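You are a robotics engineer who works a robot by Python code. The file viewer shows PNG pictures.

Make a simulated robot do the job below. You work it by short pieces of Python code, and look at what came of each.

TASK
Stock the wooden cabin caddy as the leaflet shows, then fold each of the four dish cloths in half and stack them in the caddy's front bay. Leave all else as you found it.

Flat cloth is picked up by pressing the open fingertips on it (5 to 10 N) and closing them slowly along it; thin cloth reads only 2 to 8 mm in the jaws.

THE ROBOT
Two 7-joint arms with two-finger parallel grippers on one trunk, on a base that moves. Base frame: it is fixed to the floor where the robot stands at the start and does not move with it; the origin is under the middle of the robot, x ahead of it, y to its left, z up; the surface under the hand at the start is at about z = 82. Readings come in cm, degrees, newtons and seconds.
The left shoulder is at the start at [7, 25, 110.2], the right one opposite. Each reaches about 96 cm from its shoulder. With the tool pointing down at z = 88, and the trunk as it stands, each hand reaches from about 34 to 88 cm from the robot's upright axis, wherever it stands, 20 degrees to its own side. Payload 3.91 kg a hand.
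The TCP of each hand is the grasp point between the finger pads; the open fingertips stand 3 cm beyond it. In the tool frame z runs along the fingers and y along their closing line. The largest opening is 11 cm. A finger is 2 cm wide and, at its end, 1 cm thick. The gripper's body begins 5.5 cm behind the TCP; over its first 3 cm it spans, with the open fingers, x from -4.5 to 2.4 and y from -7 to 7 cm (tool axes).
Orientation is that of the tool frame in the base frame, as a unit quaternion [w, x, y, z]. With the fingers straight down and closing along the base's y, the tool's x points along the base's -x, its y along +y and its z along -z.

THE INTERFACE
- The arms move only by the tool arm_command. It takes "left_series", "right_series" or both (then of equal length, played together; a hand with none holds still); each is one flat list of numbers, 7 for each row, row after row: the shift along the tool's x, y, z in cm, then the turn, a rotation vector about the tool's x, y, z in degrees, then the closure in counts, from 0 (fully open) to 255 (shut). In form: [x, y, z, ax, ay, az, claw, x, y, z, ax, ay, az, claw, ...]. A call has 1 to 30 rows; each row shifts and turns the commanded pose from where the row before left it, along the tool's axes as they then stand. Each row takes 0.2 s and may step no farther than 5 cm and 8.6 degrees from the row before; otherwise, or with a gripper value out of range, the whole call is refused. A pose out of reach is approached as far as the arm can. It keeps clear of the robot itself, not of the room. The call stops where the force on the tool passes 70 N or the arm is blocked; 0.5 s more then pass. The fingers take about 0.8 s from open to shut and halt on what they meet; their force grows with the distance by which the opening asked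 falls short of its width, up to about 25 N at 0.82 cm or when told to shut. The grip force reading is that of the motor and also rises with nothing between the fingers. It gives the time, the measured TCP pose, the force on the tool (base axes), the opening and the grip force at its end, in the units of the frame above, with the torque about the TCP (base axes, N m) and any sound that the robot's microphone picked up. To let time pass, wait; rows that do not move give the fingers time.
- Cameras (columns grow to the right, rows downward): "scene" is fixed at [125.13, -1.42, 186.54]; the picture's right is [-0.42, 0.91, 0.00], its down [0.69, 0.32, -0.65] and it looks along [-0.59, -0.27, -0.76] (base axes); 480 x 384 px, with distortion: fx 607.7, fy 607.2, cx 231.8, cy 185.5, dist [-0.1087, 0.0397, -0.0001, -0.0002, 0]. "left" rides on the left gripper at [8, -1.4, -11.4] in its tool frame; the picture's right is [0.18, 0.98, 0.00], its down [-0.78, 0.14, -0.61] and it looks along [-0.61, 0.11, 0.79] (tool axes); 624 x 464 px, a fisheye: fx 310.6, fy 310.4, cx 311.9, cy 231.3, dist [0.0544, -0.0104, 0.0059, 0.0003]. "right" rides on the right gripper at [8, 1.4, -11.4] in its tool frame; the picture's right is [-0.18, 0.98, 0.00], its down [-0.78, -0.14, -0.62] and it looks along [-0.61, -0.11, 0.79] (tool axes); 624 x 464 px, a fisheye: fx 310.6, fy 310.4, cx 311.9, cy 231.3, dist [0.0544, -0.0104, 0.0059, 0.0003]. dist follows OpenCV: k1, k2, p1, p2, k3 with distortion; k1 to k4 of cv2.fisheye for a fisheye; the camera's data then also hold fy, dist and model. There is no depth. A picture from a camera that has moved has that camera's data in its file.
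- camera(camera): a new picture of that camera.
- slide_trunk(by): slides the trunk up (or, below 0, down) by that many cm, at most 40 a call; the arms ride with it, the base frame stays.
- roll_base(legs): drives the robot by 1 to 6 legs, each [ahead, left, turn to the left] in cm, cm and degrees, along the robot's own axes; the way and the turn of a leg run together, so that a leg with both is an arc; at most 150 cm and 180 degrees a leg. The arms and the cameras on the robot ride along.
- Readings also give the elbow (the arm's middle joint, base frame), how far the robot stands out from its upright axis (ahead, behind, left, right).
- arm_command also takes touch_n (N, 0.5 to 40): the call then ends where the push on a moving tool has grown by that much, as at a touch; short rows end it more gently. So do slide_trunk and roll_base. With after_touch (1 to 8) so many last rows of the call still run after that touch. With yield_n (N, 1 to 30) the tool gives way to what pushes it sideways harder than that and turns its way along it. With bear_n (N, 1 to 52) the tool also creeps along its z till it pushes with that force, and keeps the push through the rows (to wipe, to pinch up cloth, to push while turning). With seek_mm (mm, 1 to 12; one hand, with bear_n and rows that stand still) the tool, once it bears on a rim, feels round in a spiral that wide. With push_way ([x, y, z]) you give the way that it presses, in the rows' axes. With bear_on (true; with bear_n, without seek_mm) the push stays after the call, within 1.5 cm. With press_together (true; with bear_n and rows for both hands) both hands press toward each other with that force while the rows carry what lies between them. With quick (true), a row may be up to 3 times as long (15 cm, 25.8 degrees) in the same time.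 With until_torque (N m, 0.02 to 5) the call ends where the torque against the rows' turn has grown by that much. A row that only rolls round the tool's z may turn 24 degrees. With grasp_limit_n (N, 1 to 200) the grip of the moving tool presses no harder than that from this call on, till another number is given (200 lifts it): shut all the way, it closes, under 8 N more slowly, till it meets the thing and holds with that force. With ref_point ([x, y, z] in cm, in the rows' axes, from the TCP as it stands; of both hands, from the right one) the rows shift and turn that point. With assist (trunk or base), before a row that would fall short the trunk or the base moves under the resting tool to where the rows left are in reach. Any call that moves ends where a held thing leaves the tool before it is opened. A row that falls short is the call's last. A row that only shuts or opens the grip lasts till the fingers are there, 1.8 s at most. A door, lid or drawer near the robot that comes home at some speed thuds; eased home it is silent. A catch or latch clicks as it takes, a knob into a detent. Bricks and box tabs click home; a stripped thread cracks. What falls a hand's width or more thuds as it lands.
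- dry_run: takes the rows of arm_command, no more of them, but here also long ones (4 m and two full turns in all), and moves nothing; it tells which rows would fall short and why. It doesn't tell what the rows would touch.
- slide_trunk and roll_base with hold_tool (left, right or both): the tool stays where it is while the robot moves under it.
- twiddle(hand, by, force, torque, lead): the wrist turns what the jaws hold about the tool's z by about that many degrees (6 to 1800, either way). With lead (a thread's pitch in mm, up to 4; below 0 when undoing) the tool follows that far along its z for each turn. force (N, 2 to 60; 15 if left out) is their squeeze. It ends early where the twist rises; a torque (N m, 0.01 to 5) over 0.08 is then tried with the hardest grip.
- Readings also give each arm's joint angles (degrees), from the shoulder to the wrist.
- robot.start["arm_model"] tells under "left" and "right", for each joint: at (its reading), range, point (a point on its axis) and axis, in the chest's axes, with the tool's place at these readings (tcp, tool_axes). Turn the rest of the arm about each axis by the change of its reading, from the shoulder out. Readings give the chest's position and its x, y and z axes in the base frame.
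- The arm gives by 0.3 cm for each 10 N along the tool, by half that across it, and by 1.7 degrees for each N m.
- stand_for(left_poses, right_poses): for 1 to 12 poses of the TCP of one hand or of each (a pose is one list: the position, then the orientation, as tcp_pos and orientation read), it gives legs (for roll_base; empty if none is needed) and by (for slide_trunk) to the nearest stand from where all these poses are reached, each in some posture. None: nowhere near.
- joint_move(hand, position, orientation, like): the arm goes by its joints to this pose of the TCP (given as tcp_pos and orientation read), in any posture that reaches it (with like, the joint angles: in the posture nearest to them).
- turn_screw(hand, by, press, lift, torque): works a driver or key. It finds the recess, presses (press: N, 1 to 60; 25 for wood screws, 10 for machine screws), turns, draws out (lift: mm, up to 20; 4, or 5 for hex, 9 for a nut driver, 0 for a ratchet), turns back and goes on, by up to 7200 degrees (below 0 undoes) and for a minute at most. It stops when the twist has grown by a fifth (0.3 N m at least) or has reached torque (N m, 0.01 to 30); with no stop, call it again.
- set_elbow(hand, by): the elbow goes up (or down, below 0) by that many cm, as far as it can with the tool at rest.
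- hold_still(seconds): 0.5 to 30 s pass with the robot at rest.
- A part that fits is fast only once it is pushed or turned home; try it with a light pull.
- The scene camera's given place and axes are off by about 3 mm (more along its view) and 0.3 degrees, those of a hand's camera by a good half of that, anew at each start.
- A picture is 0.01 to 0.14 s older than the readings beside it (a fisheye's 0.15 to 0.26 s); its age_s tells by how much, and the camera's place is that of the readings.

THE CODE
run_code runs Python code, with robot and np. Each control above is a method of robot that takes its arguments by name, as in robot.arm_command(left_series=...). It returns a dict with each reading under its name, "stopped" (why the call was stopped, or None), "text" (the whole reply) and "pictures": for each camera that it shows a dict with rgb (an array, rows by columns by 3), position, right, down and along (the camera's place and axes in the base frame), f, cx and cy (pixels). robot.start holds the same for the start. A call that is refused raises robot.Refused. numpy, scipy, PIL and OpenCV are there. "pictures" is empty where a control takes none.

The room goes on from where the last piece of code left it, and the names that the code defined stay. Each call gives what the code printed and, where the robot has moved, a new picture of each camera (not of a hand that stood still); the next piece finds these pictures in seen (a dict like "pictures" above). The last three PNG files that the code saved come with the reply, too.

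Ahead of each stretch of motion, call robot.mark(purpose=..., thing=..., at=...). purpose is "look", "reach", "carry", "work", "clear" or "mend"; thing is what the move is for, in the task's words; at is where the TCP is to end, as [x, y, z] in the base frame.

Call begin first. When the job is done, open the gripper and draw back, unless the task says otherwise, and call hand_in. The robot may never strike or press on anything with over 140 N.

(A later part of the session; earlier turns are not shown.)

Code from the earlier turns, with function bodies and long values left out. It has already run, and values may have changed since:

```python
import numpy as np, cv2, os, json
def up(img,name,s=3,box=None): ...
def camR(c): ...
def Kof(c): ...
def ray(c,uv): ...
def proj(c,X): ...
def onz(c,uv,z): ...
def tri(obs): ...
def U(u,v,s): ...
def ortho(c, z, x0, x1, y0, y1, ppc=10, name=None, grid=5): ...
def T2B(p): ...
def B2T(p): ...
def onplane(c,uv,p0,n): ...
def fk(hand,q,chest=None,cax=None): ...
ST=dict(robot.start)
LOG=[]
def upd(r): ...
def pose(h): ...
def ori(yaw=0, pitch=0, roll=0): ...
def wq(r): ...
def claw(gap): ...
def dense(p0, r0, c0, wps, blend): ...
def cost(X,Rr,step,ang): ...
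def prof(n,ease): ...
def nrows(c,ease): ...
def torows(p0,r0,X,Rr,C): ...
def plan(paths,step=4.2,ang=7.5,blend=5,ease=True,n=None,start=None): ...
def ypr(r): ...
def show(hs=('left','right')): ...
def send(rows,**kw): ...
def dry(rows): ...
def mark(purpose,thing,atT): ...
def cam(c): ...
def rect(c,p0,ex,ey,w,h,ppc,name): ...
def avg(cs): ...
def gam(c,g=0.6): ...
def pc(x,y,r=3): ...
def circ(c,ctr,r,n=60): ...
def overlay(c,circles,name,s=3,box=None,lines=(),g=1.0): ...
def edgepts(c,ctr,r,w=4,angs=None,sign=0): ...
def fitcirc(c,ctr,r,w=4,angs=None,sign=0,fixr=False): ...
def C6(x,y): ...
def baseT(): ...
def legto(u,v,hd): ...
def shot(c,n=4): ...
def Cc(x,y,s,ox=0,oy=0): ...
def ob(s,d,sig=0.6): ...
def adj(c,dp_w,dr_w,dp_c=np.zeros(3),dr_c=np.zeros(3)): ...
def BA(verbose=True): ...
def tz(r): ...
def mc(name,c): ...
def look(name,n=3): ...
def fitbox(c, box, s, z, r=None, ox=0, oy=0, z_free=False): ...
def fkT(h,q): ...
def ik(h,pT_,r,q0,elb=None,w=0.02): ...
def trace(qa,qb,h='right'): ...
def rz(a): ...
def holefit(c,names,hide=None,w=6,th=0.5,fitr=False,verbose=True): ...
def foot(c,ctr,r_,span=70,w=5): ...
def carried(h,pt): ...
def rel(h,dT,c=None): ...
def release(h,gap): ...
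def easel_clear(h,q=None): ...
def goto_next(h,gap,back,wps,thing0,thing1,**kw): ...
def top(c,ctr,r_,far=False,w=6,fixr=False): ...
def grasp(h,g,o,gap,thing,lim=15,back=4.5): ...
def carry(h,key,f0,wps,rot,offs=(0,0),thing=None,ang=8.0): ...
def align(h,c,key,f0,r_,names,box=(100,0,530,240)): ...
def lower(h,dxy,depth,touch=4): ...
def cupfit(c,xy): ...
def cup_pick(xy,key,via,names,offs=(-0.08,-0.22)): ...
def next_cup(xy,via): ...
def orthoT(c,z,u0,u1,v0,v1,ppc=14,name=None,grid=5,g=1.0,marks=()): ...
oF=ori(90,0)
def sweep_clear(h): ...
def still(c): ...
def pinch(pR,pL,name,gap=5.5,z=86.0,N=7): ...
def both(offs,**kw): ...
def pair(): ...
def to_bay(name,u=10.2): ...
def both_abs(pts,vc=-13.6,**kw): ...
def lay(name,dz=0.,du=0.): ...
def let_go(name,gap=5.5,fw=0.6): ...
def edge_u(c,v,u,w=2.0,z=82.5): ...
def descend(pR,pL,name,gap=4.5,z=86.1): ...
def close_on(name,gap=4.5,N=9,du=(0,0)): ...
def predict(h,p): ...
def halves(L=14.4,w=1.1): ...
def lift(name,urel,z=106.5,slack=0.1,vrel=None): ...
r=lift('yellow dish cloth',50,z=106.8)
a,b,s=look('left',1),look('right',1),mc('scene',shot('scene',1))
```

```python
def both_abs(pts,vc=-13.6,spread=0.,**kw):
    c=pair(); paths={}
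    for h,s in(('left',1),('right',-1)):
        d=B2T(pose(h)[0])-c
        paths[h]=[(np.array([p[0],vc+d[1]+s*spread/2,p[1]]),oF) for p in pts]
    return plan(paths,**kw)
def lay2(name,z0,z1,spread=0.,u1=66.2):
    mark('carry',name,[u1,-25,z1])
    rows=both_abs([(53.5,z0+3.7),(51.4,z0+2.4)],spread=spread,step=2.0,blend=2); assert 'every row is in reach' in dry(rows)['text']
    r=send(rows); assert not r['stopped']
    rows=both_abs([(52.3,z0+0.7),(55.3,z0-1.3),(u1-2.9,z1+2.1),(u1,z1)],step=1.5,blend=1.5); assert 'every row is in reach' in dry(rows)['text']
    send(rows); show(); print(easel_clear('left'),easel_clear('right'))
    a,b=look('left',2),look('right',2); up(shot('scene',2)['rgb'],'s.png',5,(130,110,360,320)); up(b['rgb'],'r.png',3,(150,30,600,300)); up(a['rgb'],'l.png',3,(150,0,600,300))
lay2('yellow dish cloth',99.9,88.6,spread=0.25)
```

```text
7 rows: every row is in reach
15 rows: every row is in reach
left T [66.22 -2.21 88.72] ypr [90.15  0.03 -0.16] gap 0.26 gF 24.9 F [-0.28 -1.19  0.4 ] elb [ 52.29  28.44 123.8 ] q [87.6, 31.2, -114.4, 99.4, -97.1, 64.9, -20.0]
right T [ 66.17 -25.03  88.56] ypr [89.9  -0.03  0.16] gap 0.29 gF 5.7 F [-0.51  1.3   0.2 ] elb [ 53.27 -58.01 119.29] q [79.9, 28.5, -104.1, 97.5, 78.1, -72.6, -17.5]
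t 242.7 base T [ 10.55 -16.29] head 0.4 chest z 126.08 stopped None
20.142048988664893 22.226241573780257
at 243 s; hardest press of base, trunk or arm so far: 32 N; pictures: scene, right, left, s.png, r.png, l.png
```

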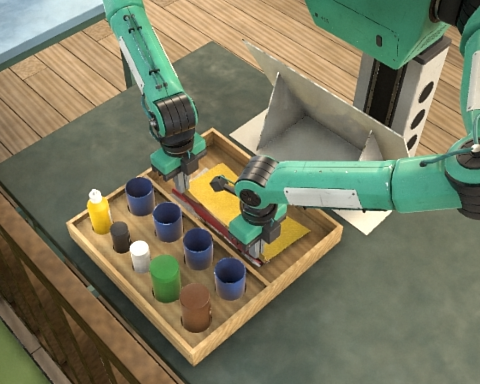

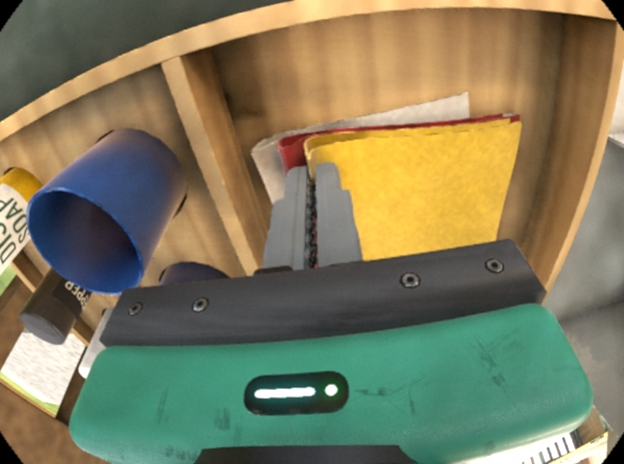

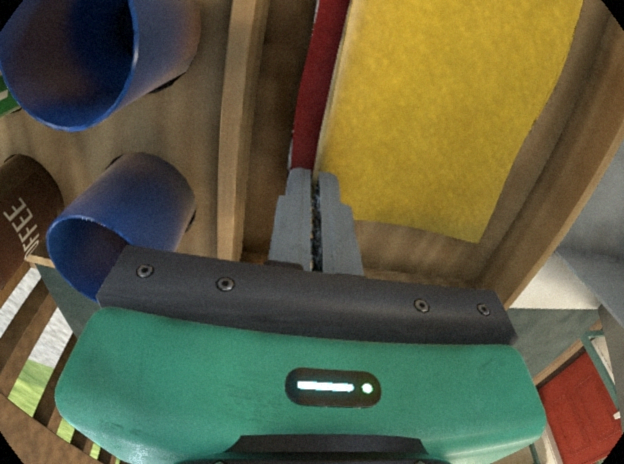

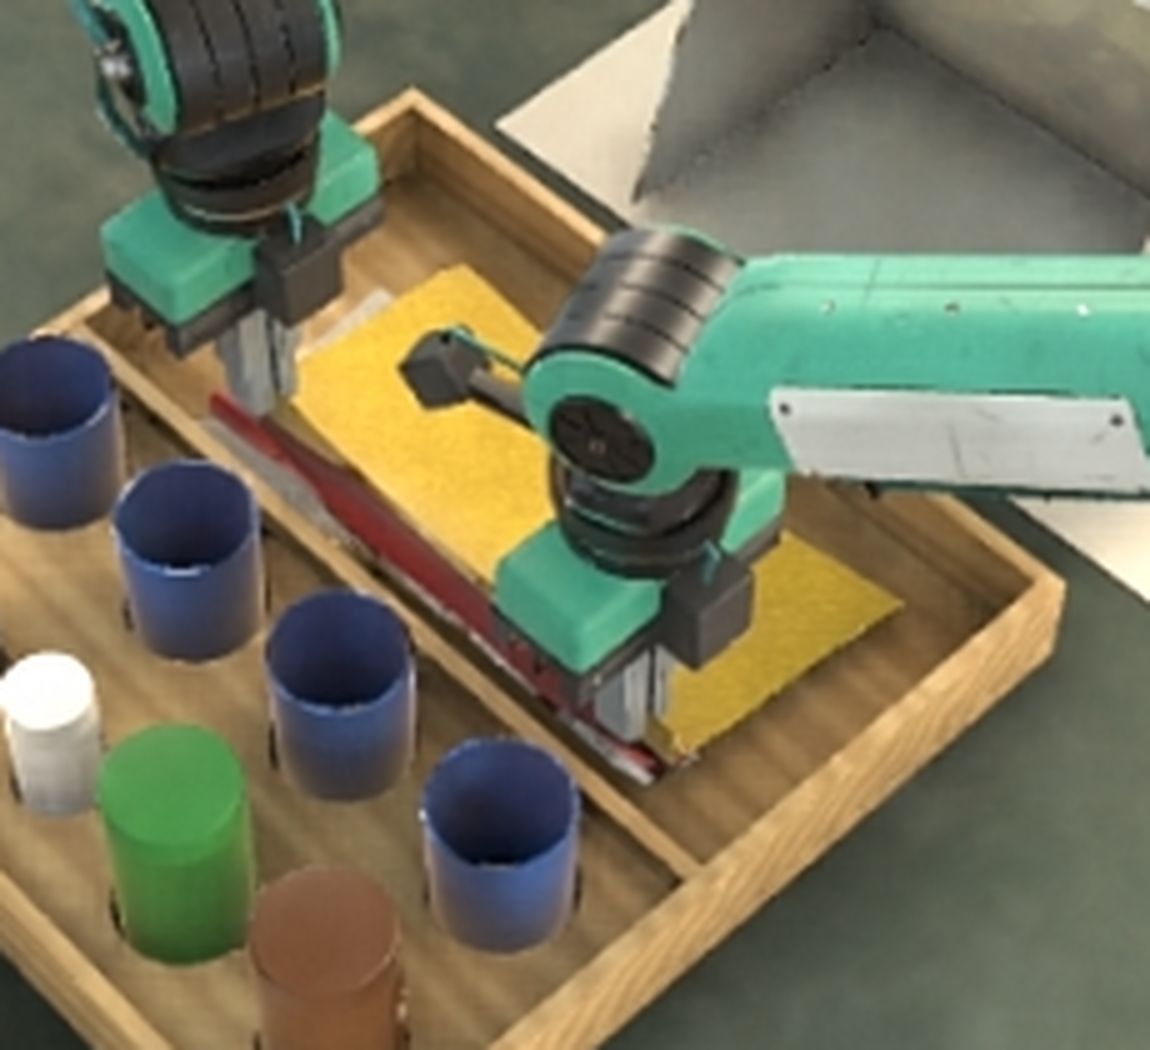

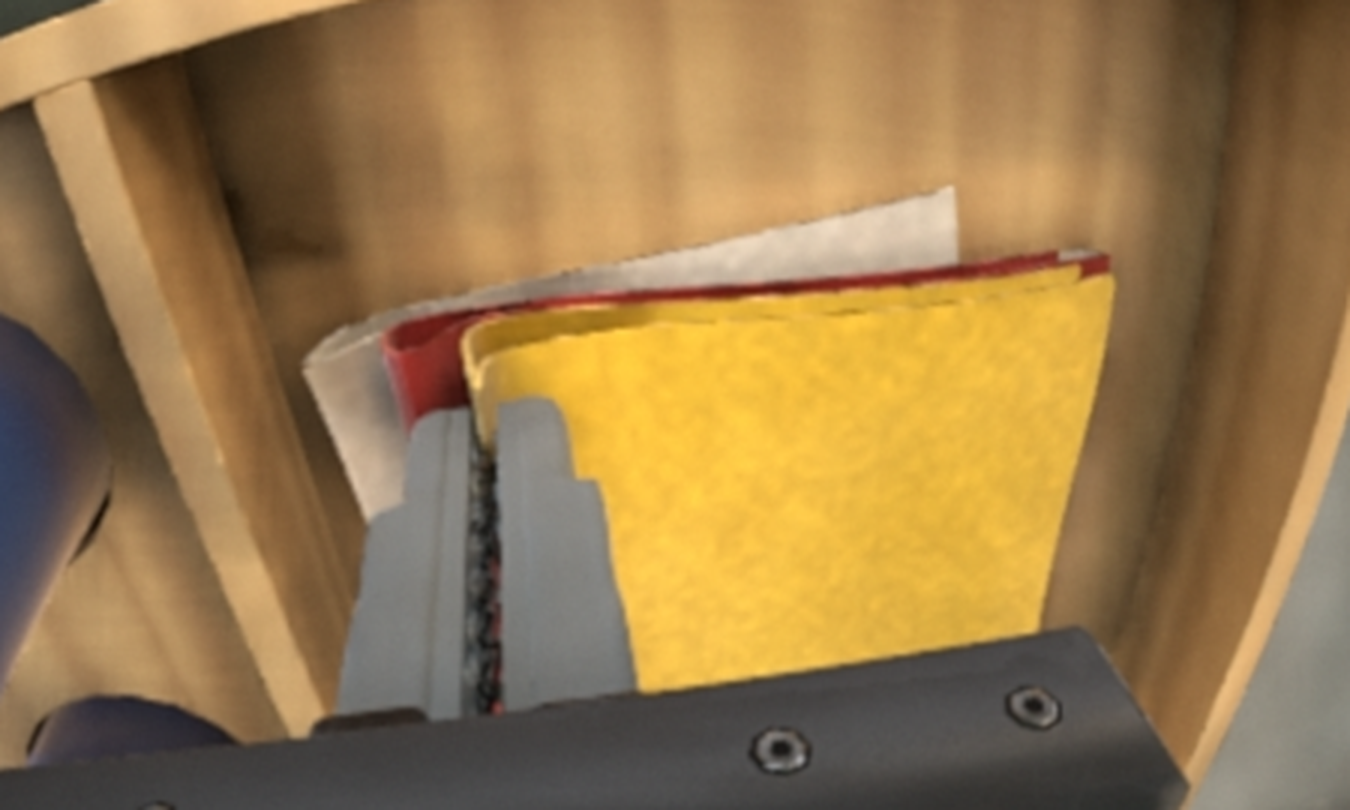

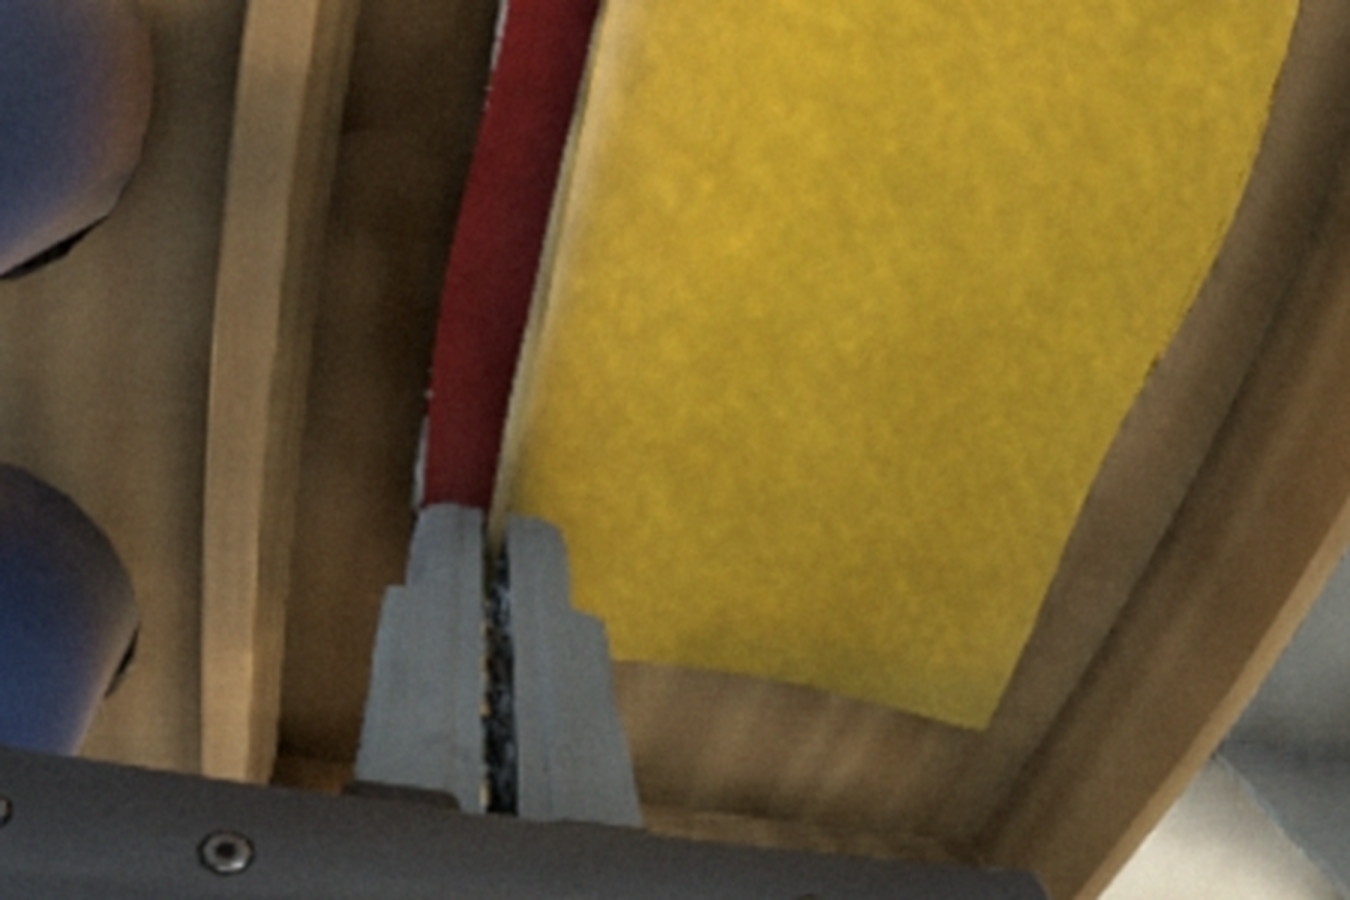

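```python
W3=let_go('yellow dish cloth',gap=4.5,fw=0.7)
assert min(sweep_clear('left'),sweep_clear('right'))>14
mark('reach','orange dish cloth',[61.5,54,105])
r=upd(robot.roll_base(legs=[legto(5.5,62.5,0)])); show()
Lb,Rb=look('left'),look('right')
orthoT(Rb,82.5,52,94,55,98,22,'r.png'); orthoT(Lb,82.5,52,94,62,100,22,'l.png'); up(shot('scene',3)['rgb'],'s.png',5,(130,110,360,320))
```

```text
10 rows: every row is in reach
left T [ 66.35  -2.25 105.14] ypr [90.15  0.51 -0.07] gap 4.45 gF 0.1 F [ 0.11 -0.28 -0.1 ] elb [ 50.65  30.47 132.39] q [101.5, 34.5, -107.4, 105.5, -84.1, 77.5, -21.4]
right T [ 66.25 -25.01 105.04] ypr [89.74 -0.06 -0.09] gap 4.52 gF 0.0 F [0.02 0.22 0.  ] elb [ 53.03 -59.59 127.89] q [93.1, 31.2, -96.7, 104.1, 91.0, -84.4, -16.7]
t 245.4 base T [ 10.55 -16.29] head 0.4 chest z 126.14 stopped None
21.800186308976134 19.006604885990846
left T [ 62.53  74.66 105.12] ypr [88.4   0.51 -0.06] gap 4.45 gF 0.1 F [-0.09 -0.04  0.2 ] elb [ 47.81 107.82 132.4 ] q [101.5, 34.5, -107.4, 105.5, -84.1, 77.5, -21.4]
right T [ 61.78  51.88 105.01] ypr [88.09  0.03 -0.16] gap 4.52 gF 0.0 F [-0.43  0.26 -0.2 ] elb [ 47.5   17.74 127.89] q [93.1, 31.2, -96.7, 104.0, 91.0, -84.4, -16.7]
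t 249.8 base T [ 6.21 62.43] head -1.2 chest z 126.13 stopped None
at 250 s; hardest press of base, trunk or arm so far: 32 N; pictures: scene, right, left, r.png, l.png, s.png
```

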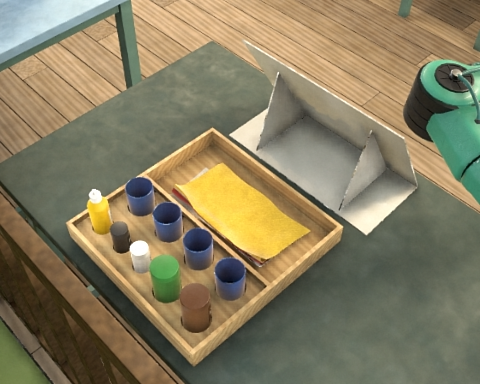

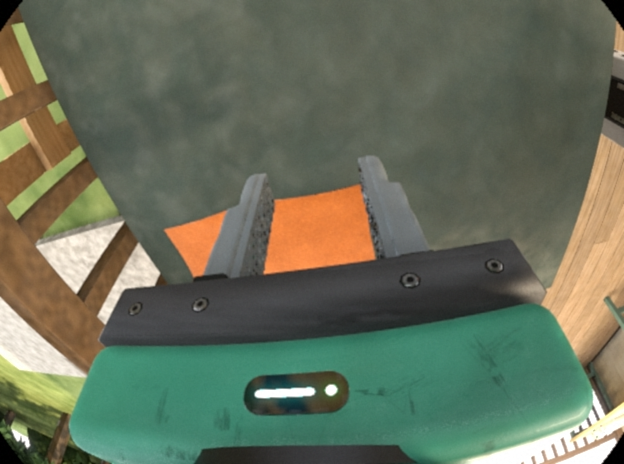

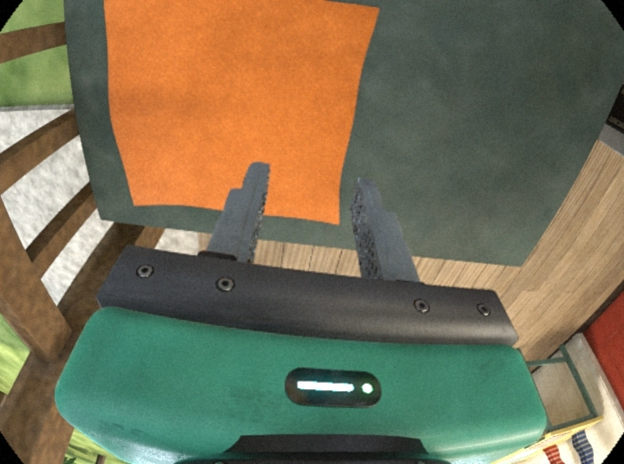

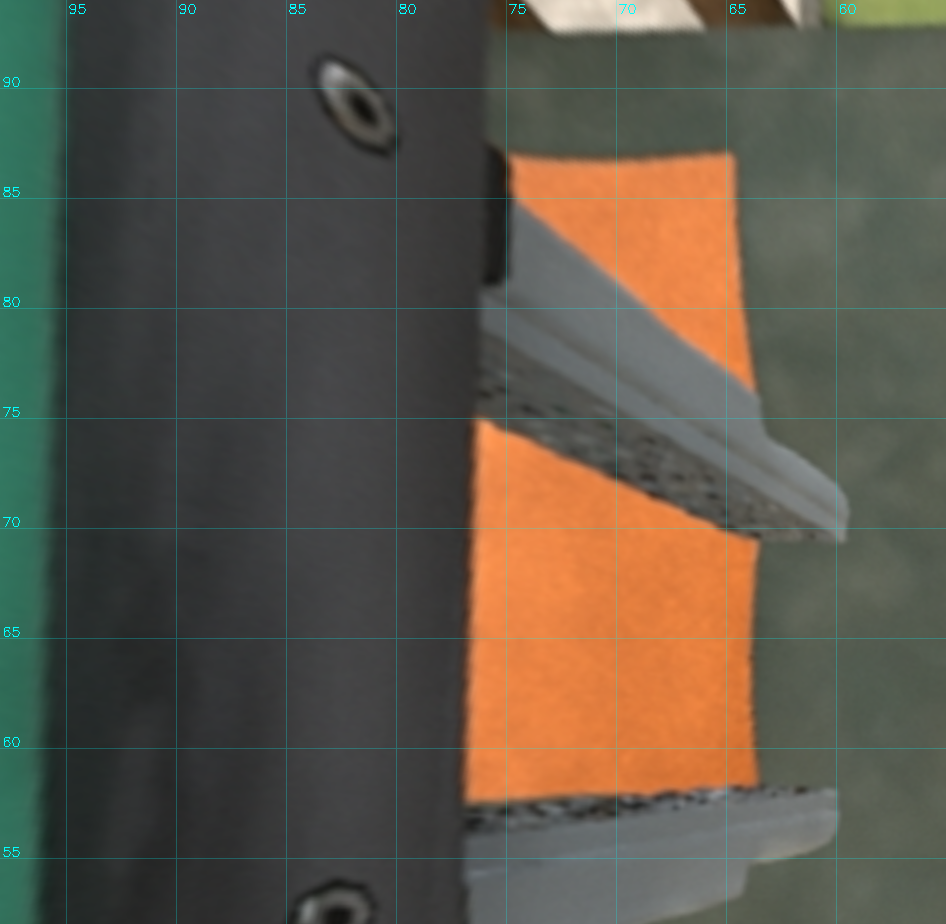

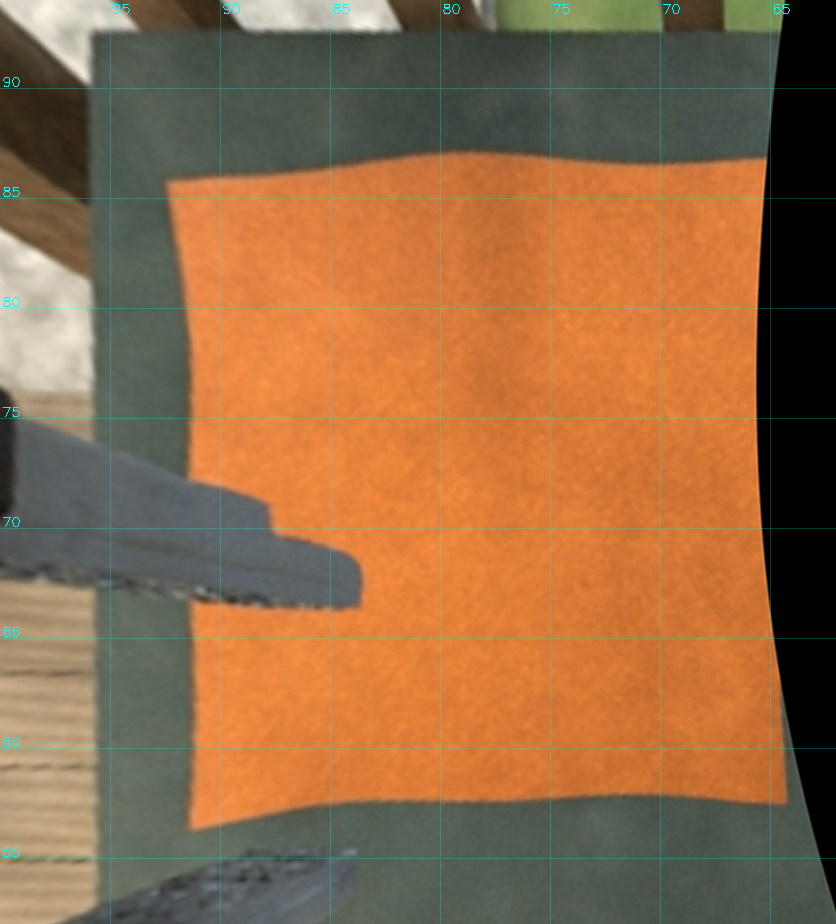

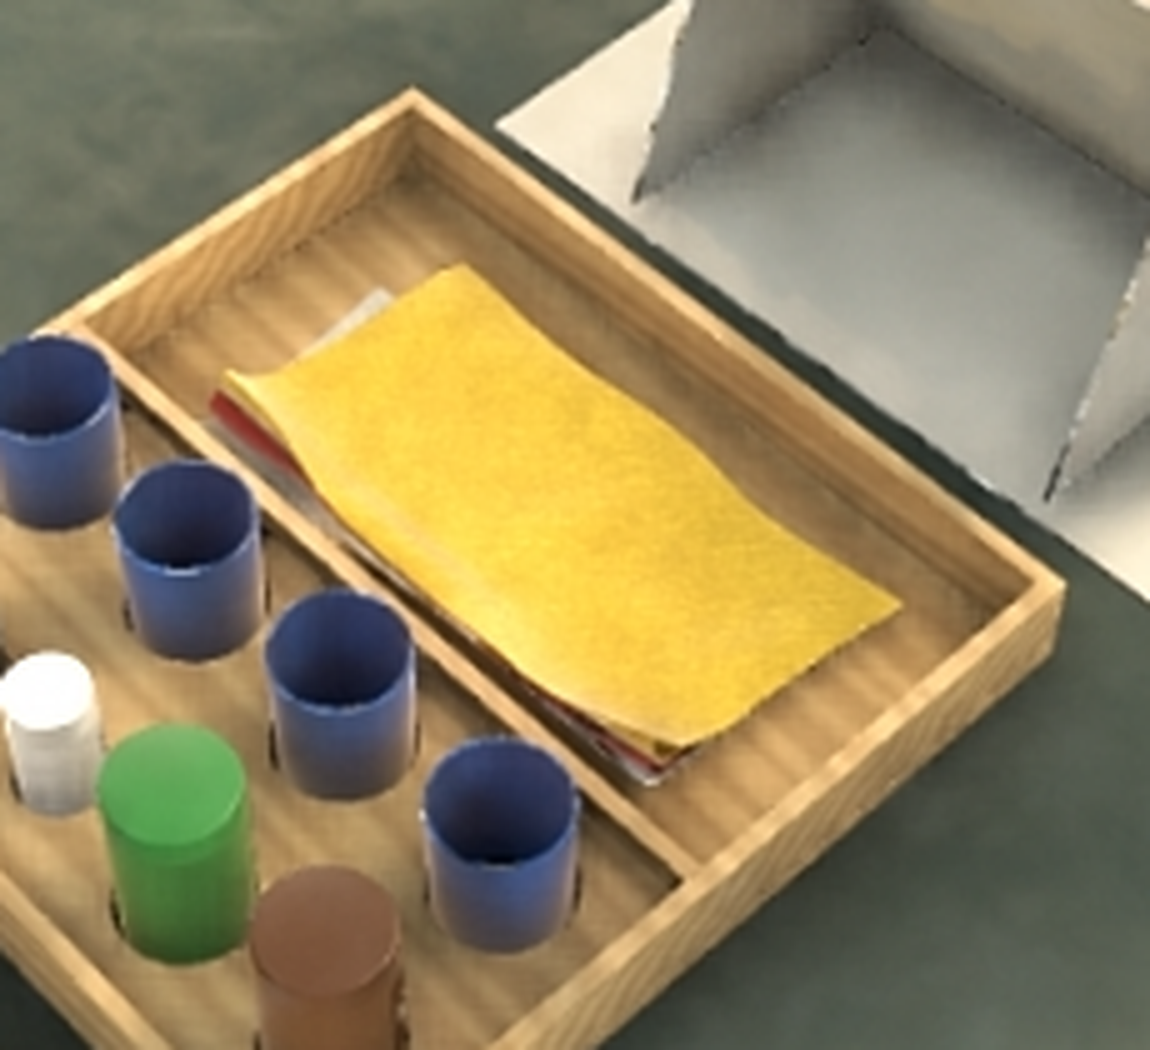

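```python
pr_=predict('right',[72.0,66.3,85.3]); print(pr_,predict('left',[71.3,88.8,85.3])); assert pr_[3]>12
H=descend([72.0,66.3],[71.3,88.8],'orange dish cloth'); print(easel_clear('right'))
```

```text
(array([  76.,    2., -102.,   59.,   84.,  -72.,  -32.]), 0.03, array([ 51.69,  37.52, 115.89]), 29.581272700429093) (array([  84.,   39., -114.,   81.,  -91.,   62.,  -45.]), 0.02, array([ 46.73, 110.37, 121.77]), 84.27907523017072)
9 rows: every row is in reach
left T [71.38 88.74 86.17] ypr [89.74  0.09 -0.06] gap 4.45 gF 0.0 F [0.09 0.04 0.  ] elb [ 46.25 110.65 122.3 ] q [84.7, 39.3, -113.3, 82.4, -91.2, 63.0, -44.6]
right T [72.02 66.32 86.15] ypr [89.8  -0.19 -0.28] gap 4.52 gF 0.1 F [0. 0. 0.] elb [ 51.58  36.87 116.31] q [76.4, 2.5, -101.1, 60.6, 83.0, -73.2, -30.4]
t 252.7 base T [ 6.21 62.42] head -1.2 chest z 126.06 stopped None
torque [array([-0.  ,  0.03,  0.01]), array([-0.01, -0.  , -0.02])]
right near 57.44 far 86.96 mid 72.20 tcp 72.02  near-far -0.36
left near 56.72 far 85.80 mid 71.26 tcp 71.38  near-far 0.24
29.473846713769987
at 253 s; hardest press of base, trunk or arm so far: 32 N; pictures: scene, right, left, r.png, l.png
```

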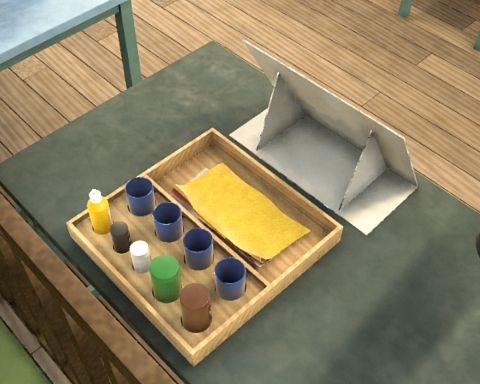

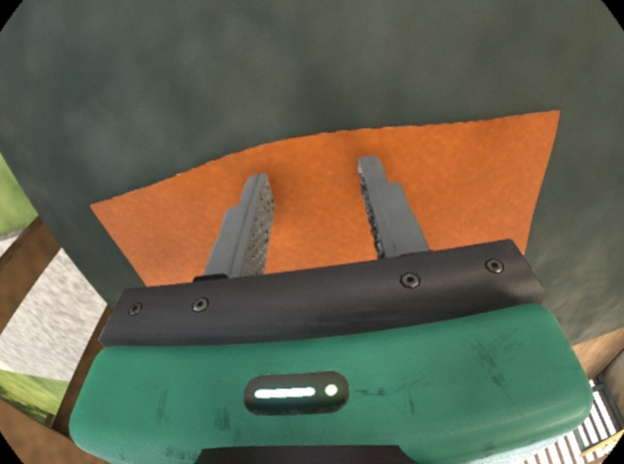

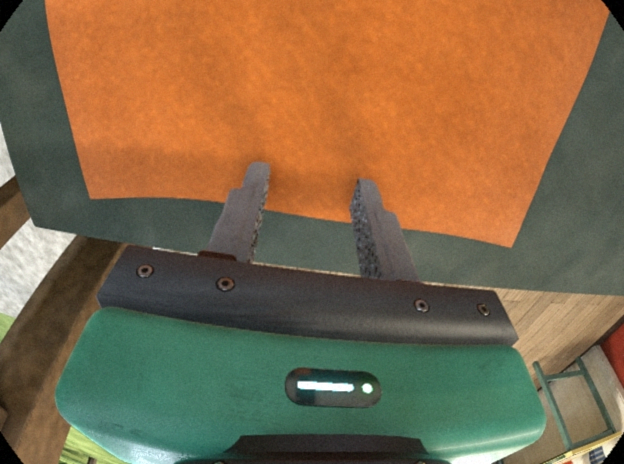

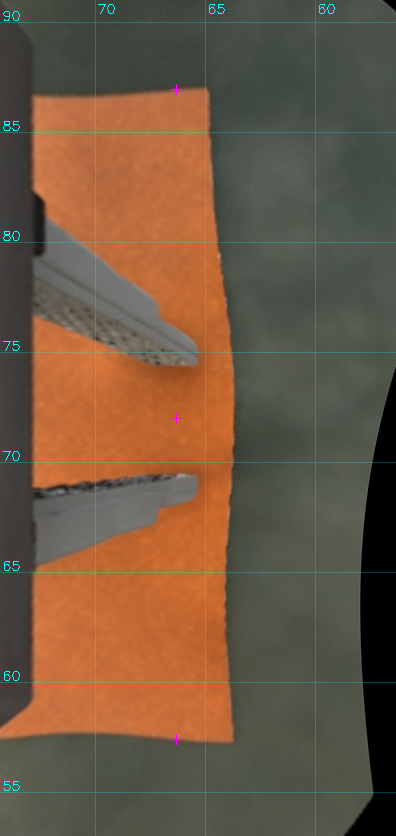

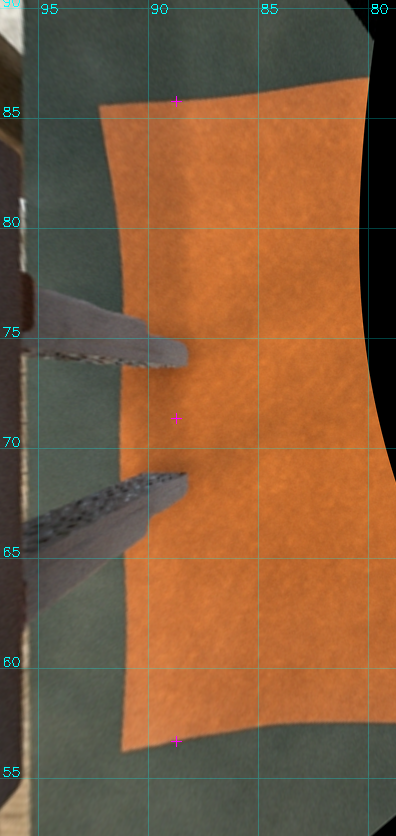

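```python
def close_on(name,gap=4.5,N=8.5,du=(0,0)):
    p=B2T(pose('right')[0]); mark('work',name,[p[0],p[1],85.4])
    c0=claw(gap); seq=[c0]*5+[claw(g) for g in (3.95,3.4,2.85,2.3,1.8,1.3)]+[255]*2
    rows={h:[still(c) for c in seq] for h in('right','left')}
    for h,d in zip(('right','left'),du):
        if d: rows[h][0]=rel(h,[d,0,0],c0)
    r=send(rows,bear_n=N); show(); return halves(13.0,1.8)
H=close_on('orange dish cloth',du=(0,-0.3))
```

```text
left T [71.06 88.76 85.53] ypr [89.9   0.35 -0.1 ] gap 0.34 gF 2.8 F [-2.08  0.36  9.3 ] elb [ 46.32 110.57 121.91] q [83.9, 39.1, -113.3, 81.9, -91.6, 62.6, -44.5]
right T [71.97 66.27 85.48] ypr [90.06 -0.13 -0.19] gap 0.26 gF 24.9 F [-1.4  -0.55  6.7 ] elb [ 51.47  37.15 115.61] q [75.4, 2.1, -100.6, 59.3, 82.4, -73.0, -31.6]
t 261.5 base T [ 6.21 62.42] head -1.2 chest z 126.04 stopped None
right near 58.93 far 85.09 mid 72.01 tcp 71.97  near-far -0.08
left near 58.30 far 83.94 mid 71.12 tcp 71.06  near-far -0.12
at 262 s; hardest press of base, trunk or arm so far: 32 N; pictures: scene, right, left, r.png, l.png
```

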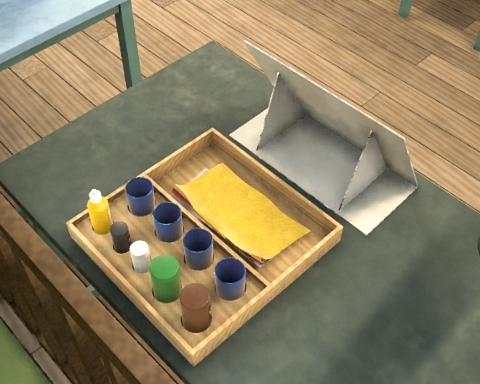

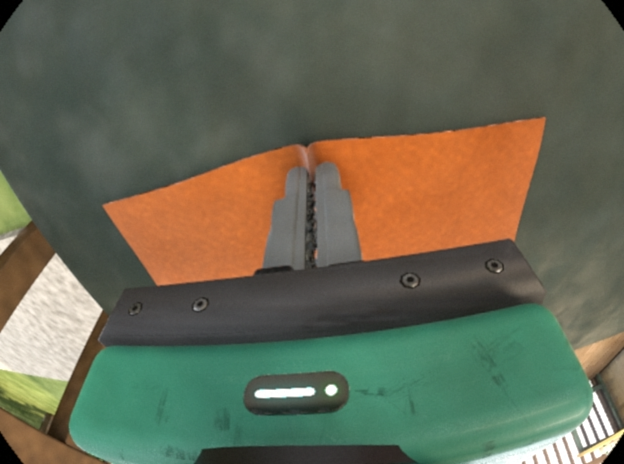

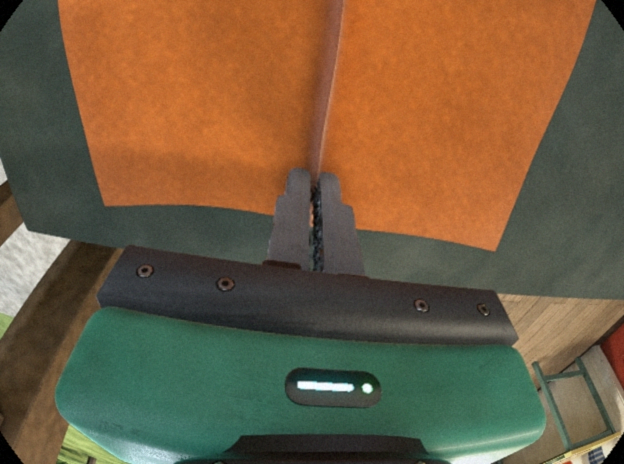

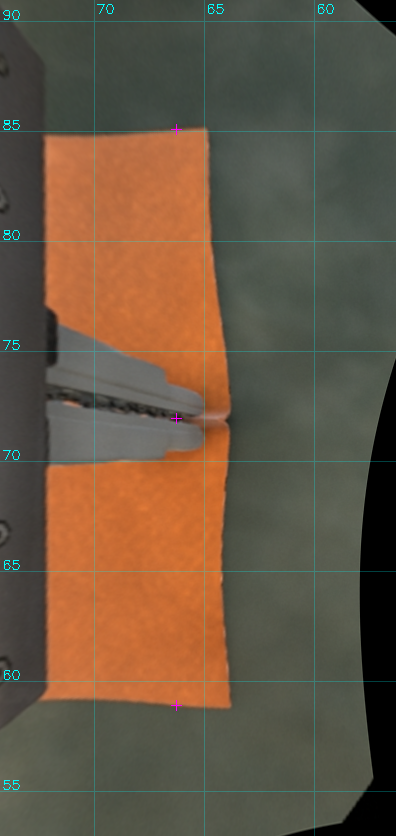

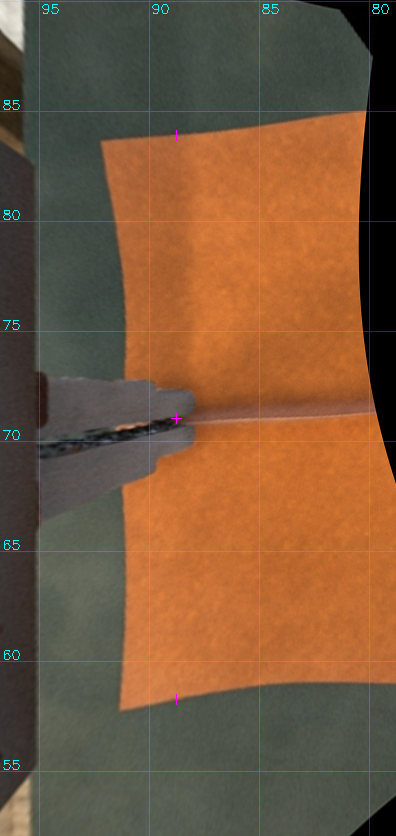

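```python
mark('work','orange dish cloth',[56,62,107.5])
r=send({h:[rel(h,[0,0,0.4]),rel(h,[0,0,0.4])] for h in('left','right')}); show()
```

```text
left T [71.1  88.76 85.9 ] ypr [89.74 -0.09  0.06] gap 0.23 gF 24.9 F [ 0.22 -0.56  0.2 ] elb [ 46.11 110.8  122.11] q [84.3, 39.6, -113.1, 82.8, -91.5, 62.8, -44.4]
right T [72.01 66.28 85.97] ypr [90.06  0.03 -0.16] gap 0.26 gF 24.9 F [-0.29  0.74  0.1 ] elb [ 51.49  36.84 115.99] q [75.9, 2.5, -100.3, 60.4, 82.4, -73.4, -31.0]
t 262.6 base T [ 6.21 62.42] head -1.2 chest z 126.05 stopped None
at 263 s; hardest press of base, trunk or arm so far: 32 N; pictures: scene, right, left
```

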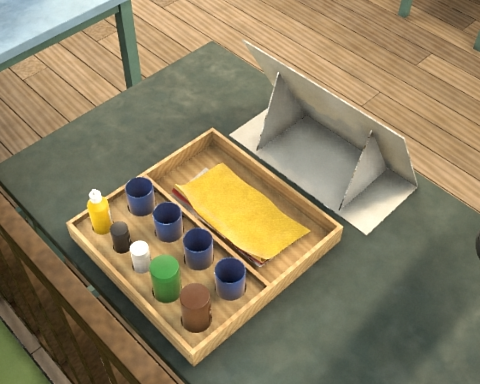

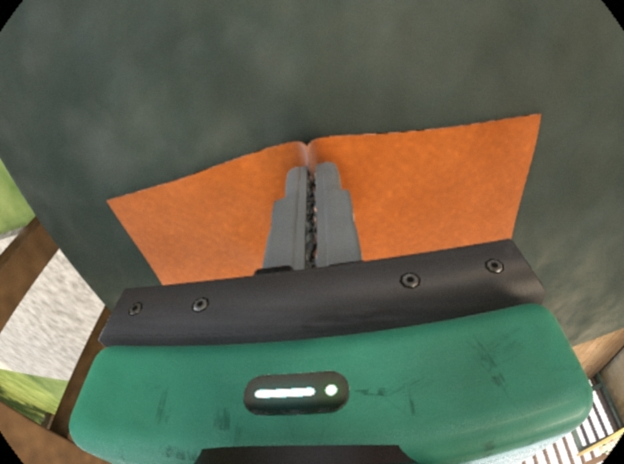

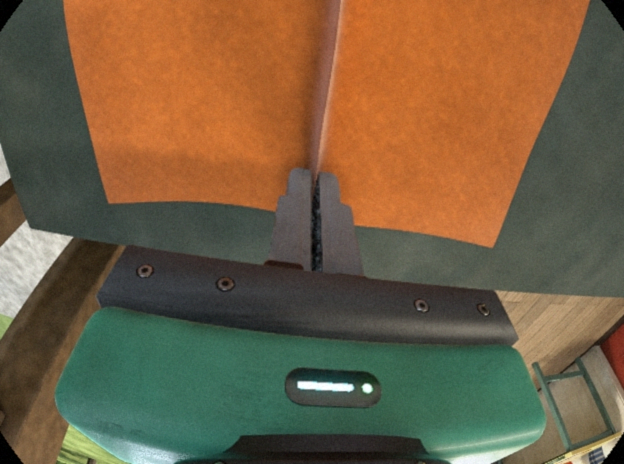

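```python
r=lift('orange dish cloth',50.5,z=107.5,slack=0.0,vrel=2)
assert not r['stopped'] and ST['right_finger_gap']>0.15 and ST['left_finger_gap']>0.15 and min(sweep_clear('left'),sweep_clear('right'))>12
to_bay('orange dish cloth'); print(easel_clear('left'),easel_clear('right'),pair())
a,b,s=look('left',1),look('right',1),mc('scene',shot('scene',1))
up(a['rgb'],'l.png',4,(200,0,450,220)); up(s['rgb'],'s.png',7,(160,100,330,280)); up(b['rgb'],'r.png',4,(180,20,430,240))
```

```text
18 rows: every row is in reach
left T [ 56.68  75.66 107.34] ypr [90.31  0.06 -0.32] gap 0.23 gF 25.3 F [-0.02 -0.22  0.4 ] elb [ 45.76 110.57 133.49] q [104.0, 39.1, -106.0, 116.7, -83.9, 78.9, -13.0]
right T [ 56.61  53.31 107.42] ypr [89.99 -0.19  0.13] gap 0.26 gF 25.2 F [-0.37 -0.15  0.3 ] elb [ 47.33  17.36 127.59] q [92.4, 31.8, -92.1, 112.5, 91.4, -88.6, -10.6]
t 267.3 base T [ 6.21 62.42] head -1.3 chest z 126.15 stopped None
15.811398456504987 15.726252841052254 21.844770220103833
left T [ 60.27  -2.37 107.37] ypr [91.46  0.06 -0.32] gap 0.23 gF 25.0 F [ 0.   0.  -0.3] elb [ 48.6   32.15 133.5 ] q [104.0, 39.2, -106.0, 116.8, -83.9, 78.9, -13.0]
right T [ 60.78 -24.72 107.51] ypr [91.3  -0.35  0.1 ] gap 0.26 gF 24.8 F [-0.07  0.19  0.2 ] elb [ 52.25 -60.89 127.6 ] q [92.5, 31.7, -92.0, 112.4, 91.5, -88.7, -10.6]
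t 271.7 base T [ 10.33 -16.82] head 0.0 chest z 126.14 stopped None
19.375561284073893 19.884229519749958 [ 60.53 -13.54 107.44]
at 272 s; hardest press of base, trunk or arm so far: 32 N; pictures: scene, right, left, l.png, s.png, r.png
```

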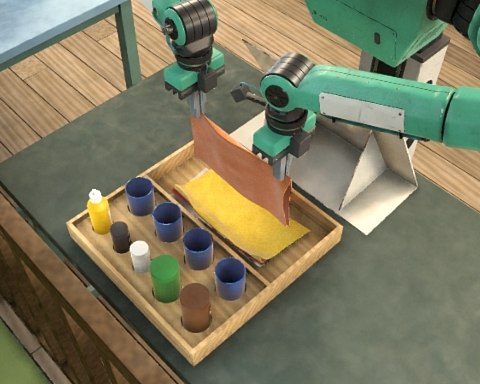

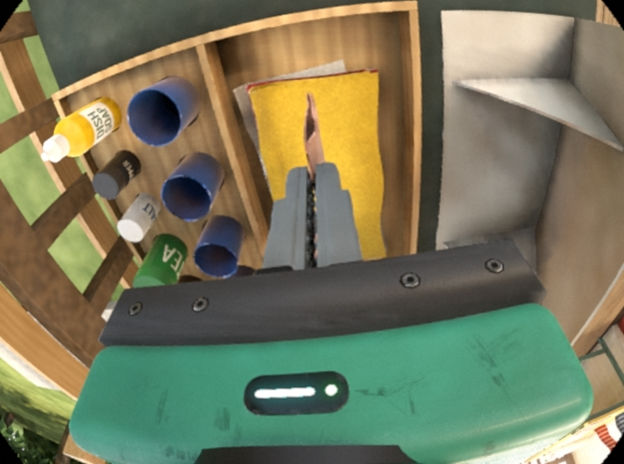

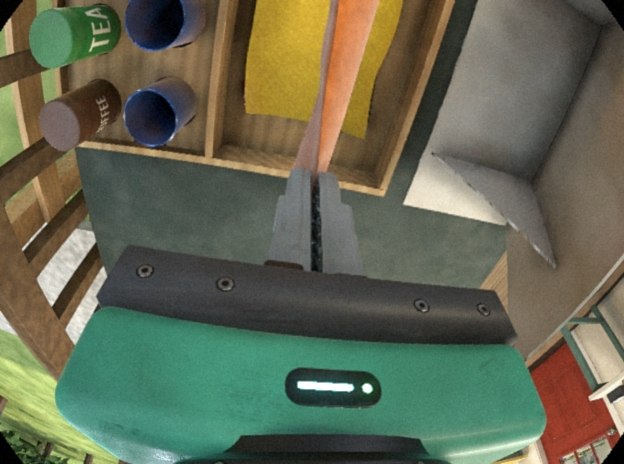

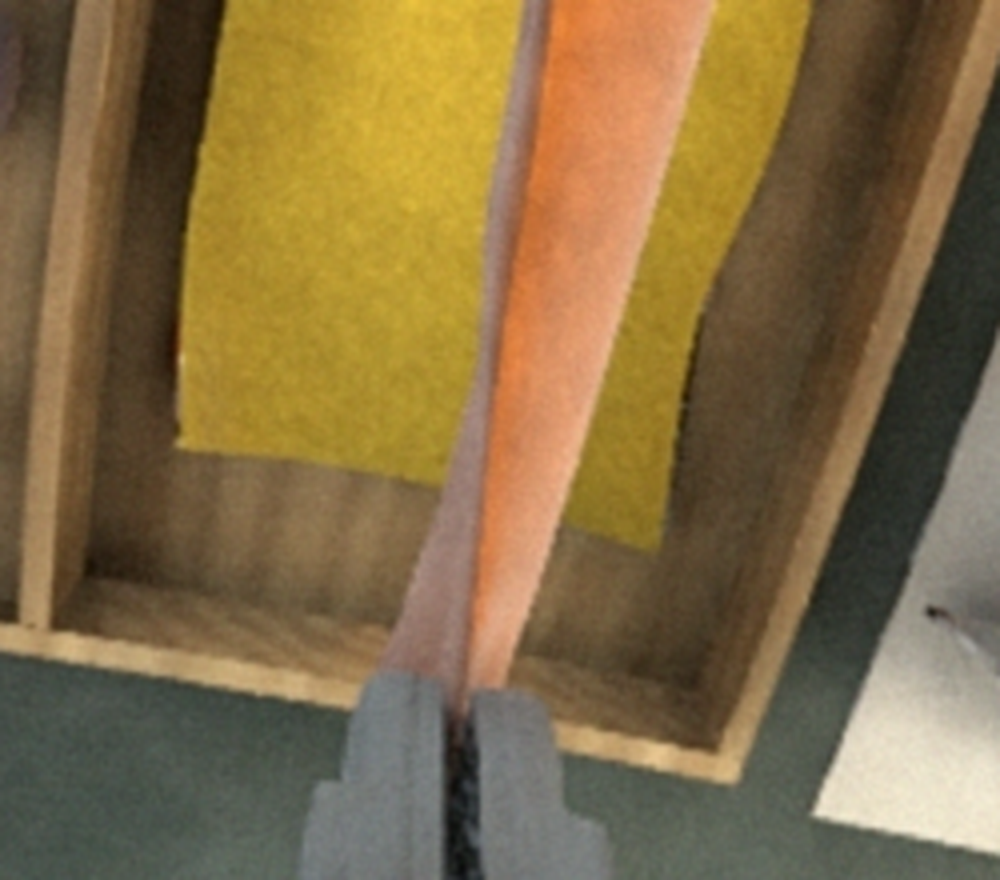

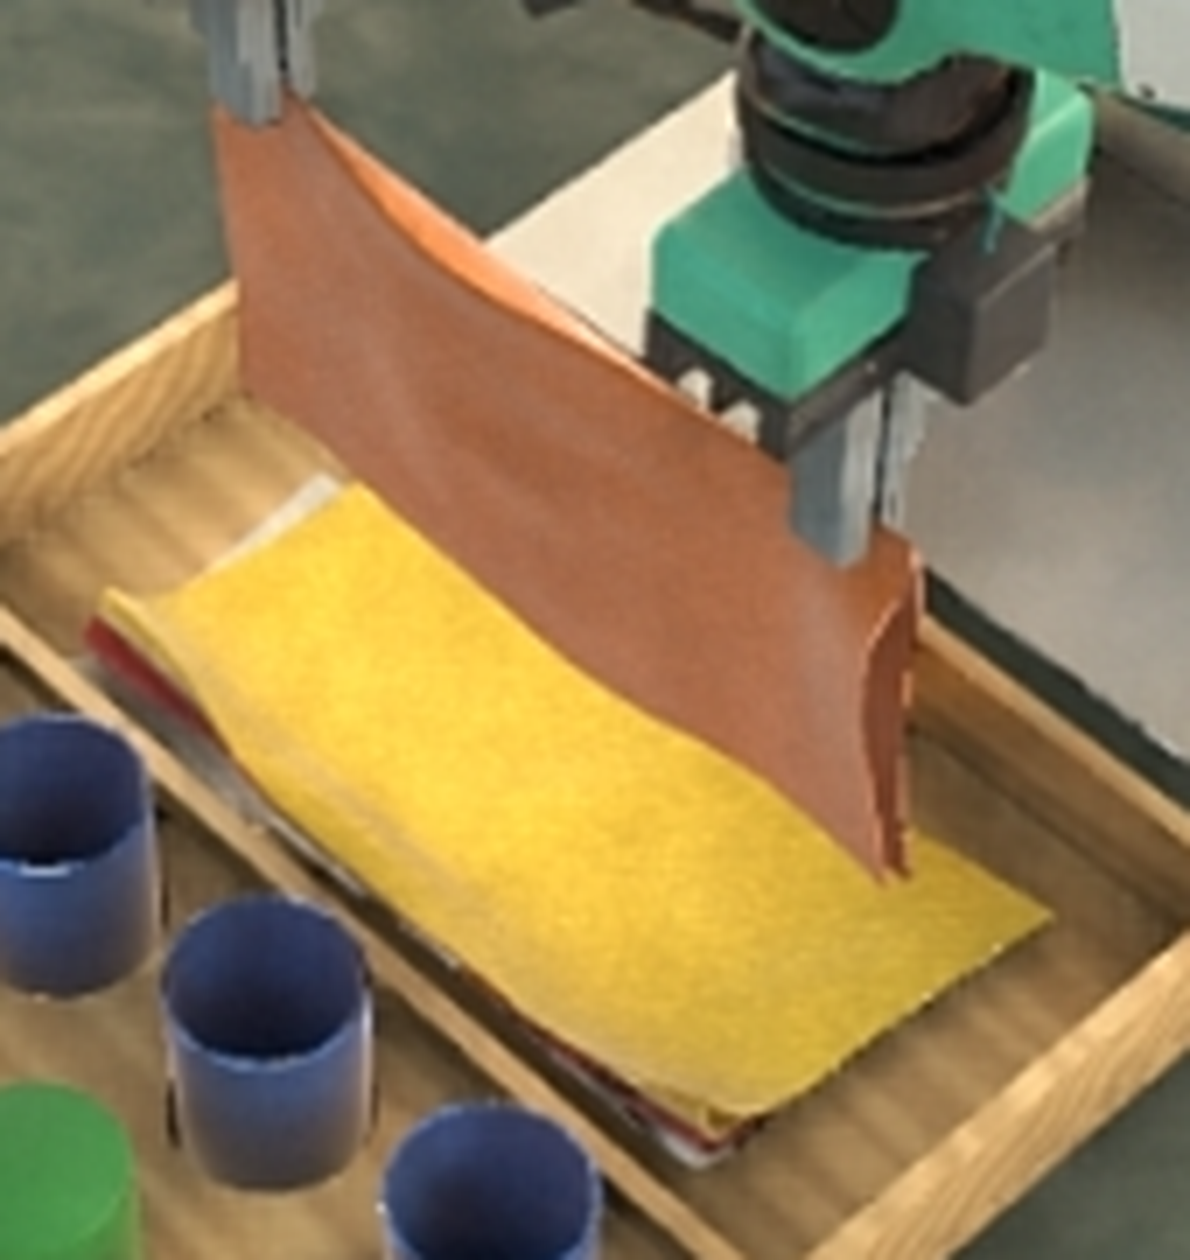

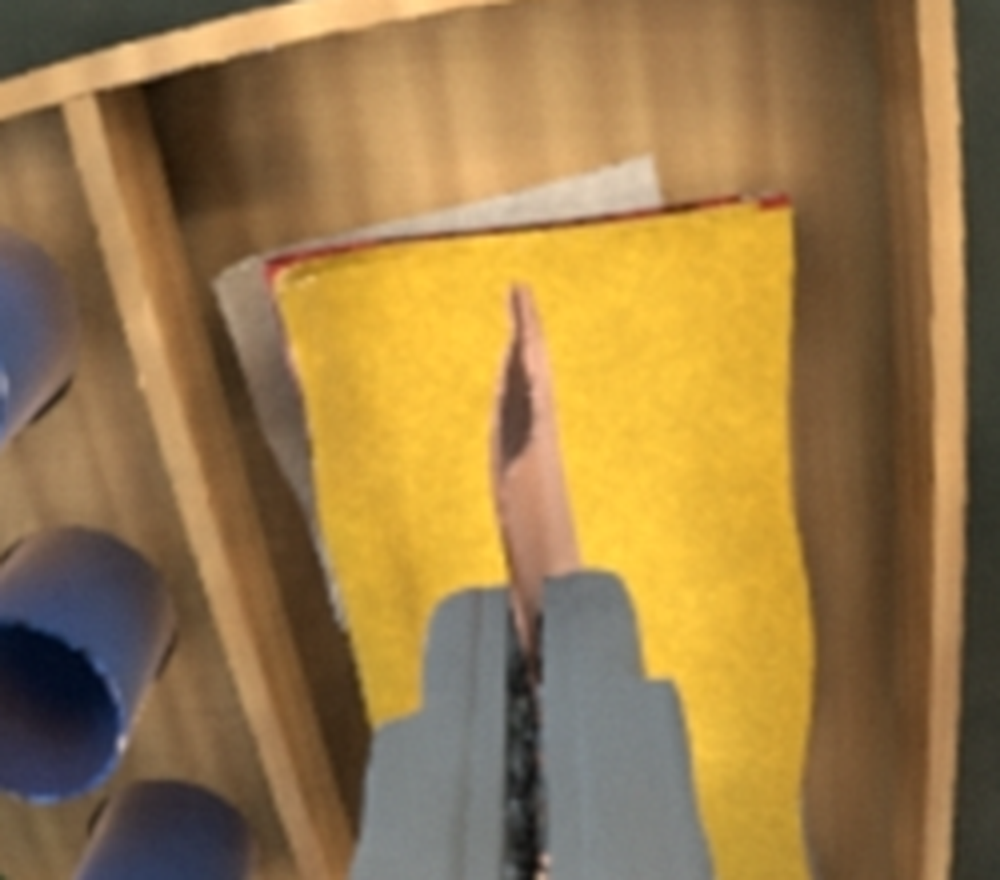

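```python
name='orange dish cloth'; z0=100.3; z1=88.5; u1=67.0
mark('carry',name,[u1,-25,z1])
rows=both_abs([(53.8,z0+3.7),(51.9,z0+2.4)],spread=0.22,step=2.0,blend=2); assert 'every row is in reach' in dry(rows)['text']
r=send(rows); assert not r['stopped']
rows=both_abs([(52.8,z0+0.7),(55.6,z0-1.3),(64.0,z1+1.6),(u1,z1)],step=1.5,blend=1.5); assert 'every row is in reach' in dry(rows)['text']
send(rows); show(); print(easel_clear('left'),easel_clear('right'))
a,b=look('left',2),look('right',2); up(shot('scene',2)['rgb'],'s.png',5,(130,110,360,320)); up(b['rgb'],'r.png',3,(150,30,600,300)); up(a['rgb'],'l.png',3,(150,0,600,300))
```

```text
7 rows: every row is in reach
16 rows: every row is in reach
left T [67.01 -2.27 88.49] ypr [89.99  0.09 -0.06] gap 0.23 gF 24.5 F [-0.18 -2.    0.4 ] elb [ 52.03  28.04 123.39] q [86.8, 31.9, -113.7, 97.8, -97.1, 65.3, -21.9]
right T [ 67.04 -24.96  88.56] ypr [89.74  0.09 -0.06] gap 0.26 gF 25.4 F [-0.1   1.89 -0.2 ] elb [ 52.93 -57.94 117.91] q [77.5, 26.9, -100.7, 94.6, 76.9, -74.7, -19.3]
t 277.5 base T [ 10.33 -16.81] head 0.0 chest z 126.19 stopped None
19.76867977996704 22.405170473019293
at 278 s; hardest press of base, trunk or arm so far: 32 N; pictures: scene, right, left, s.png, r.png, l.png
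```

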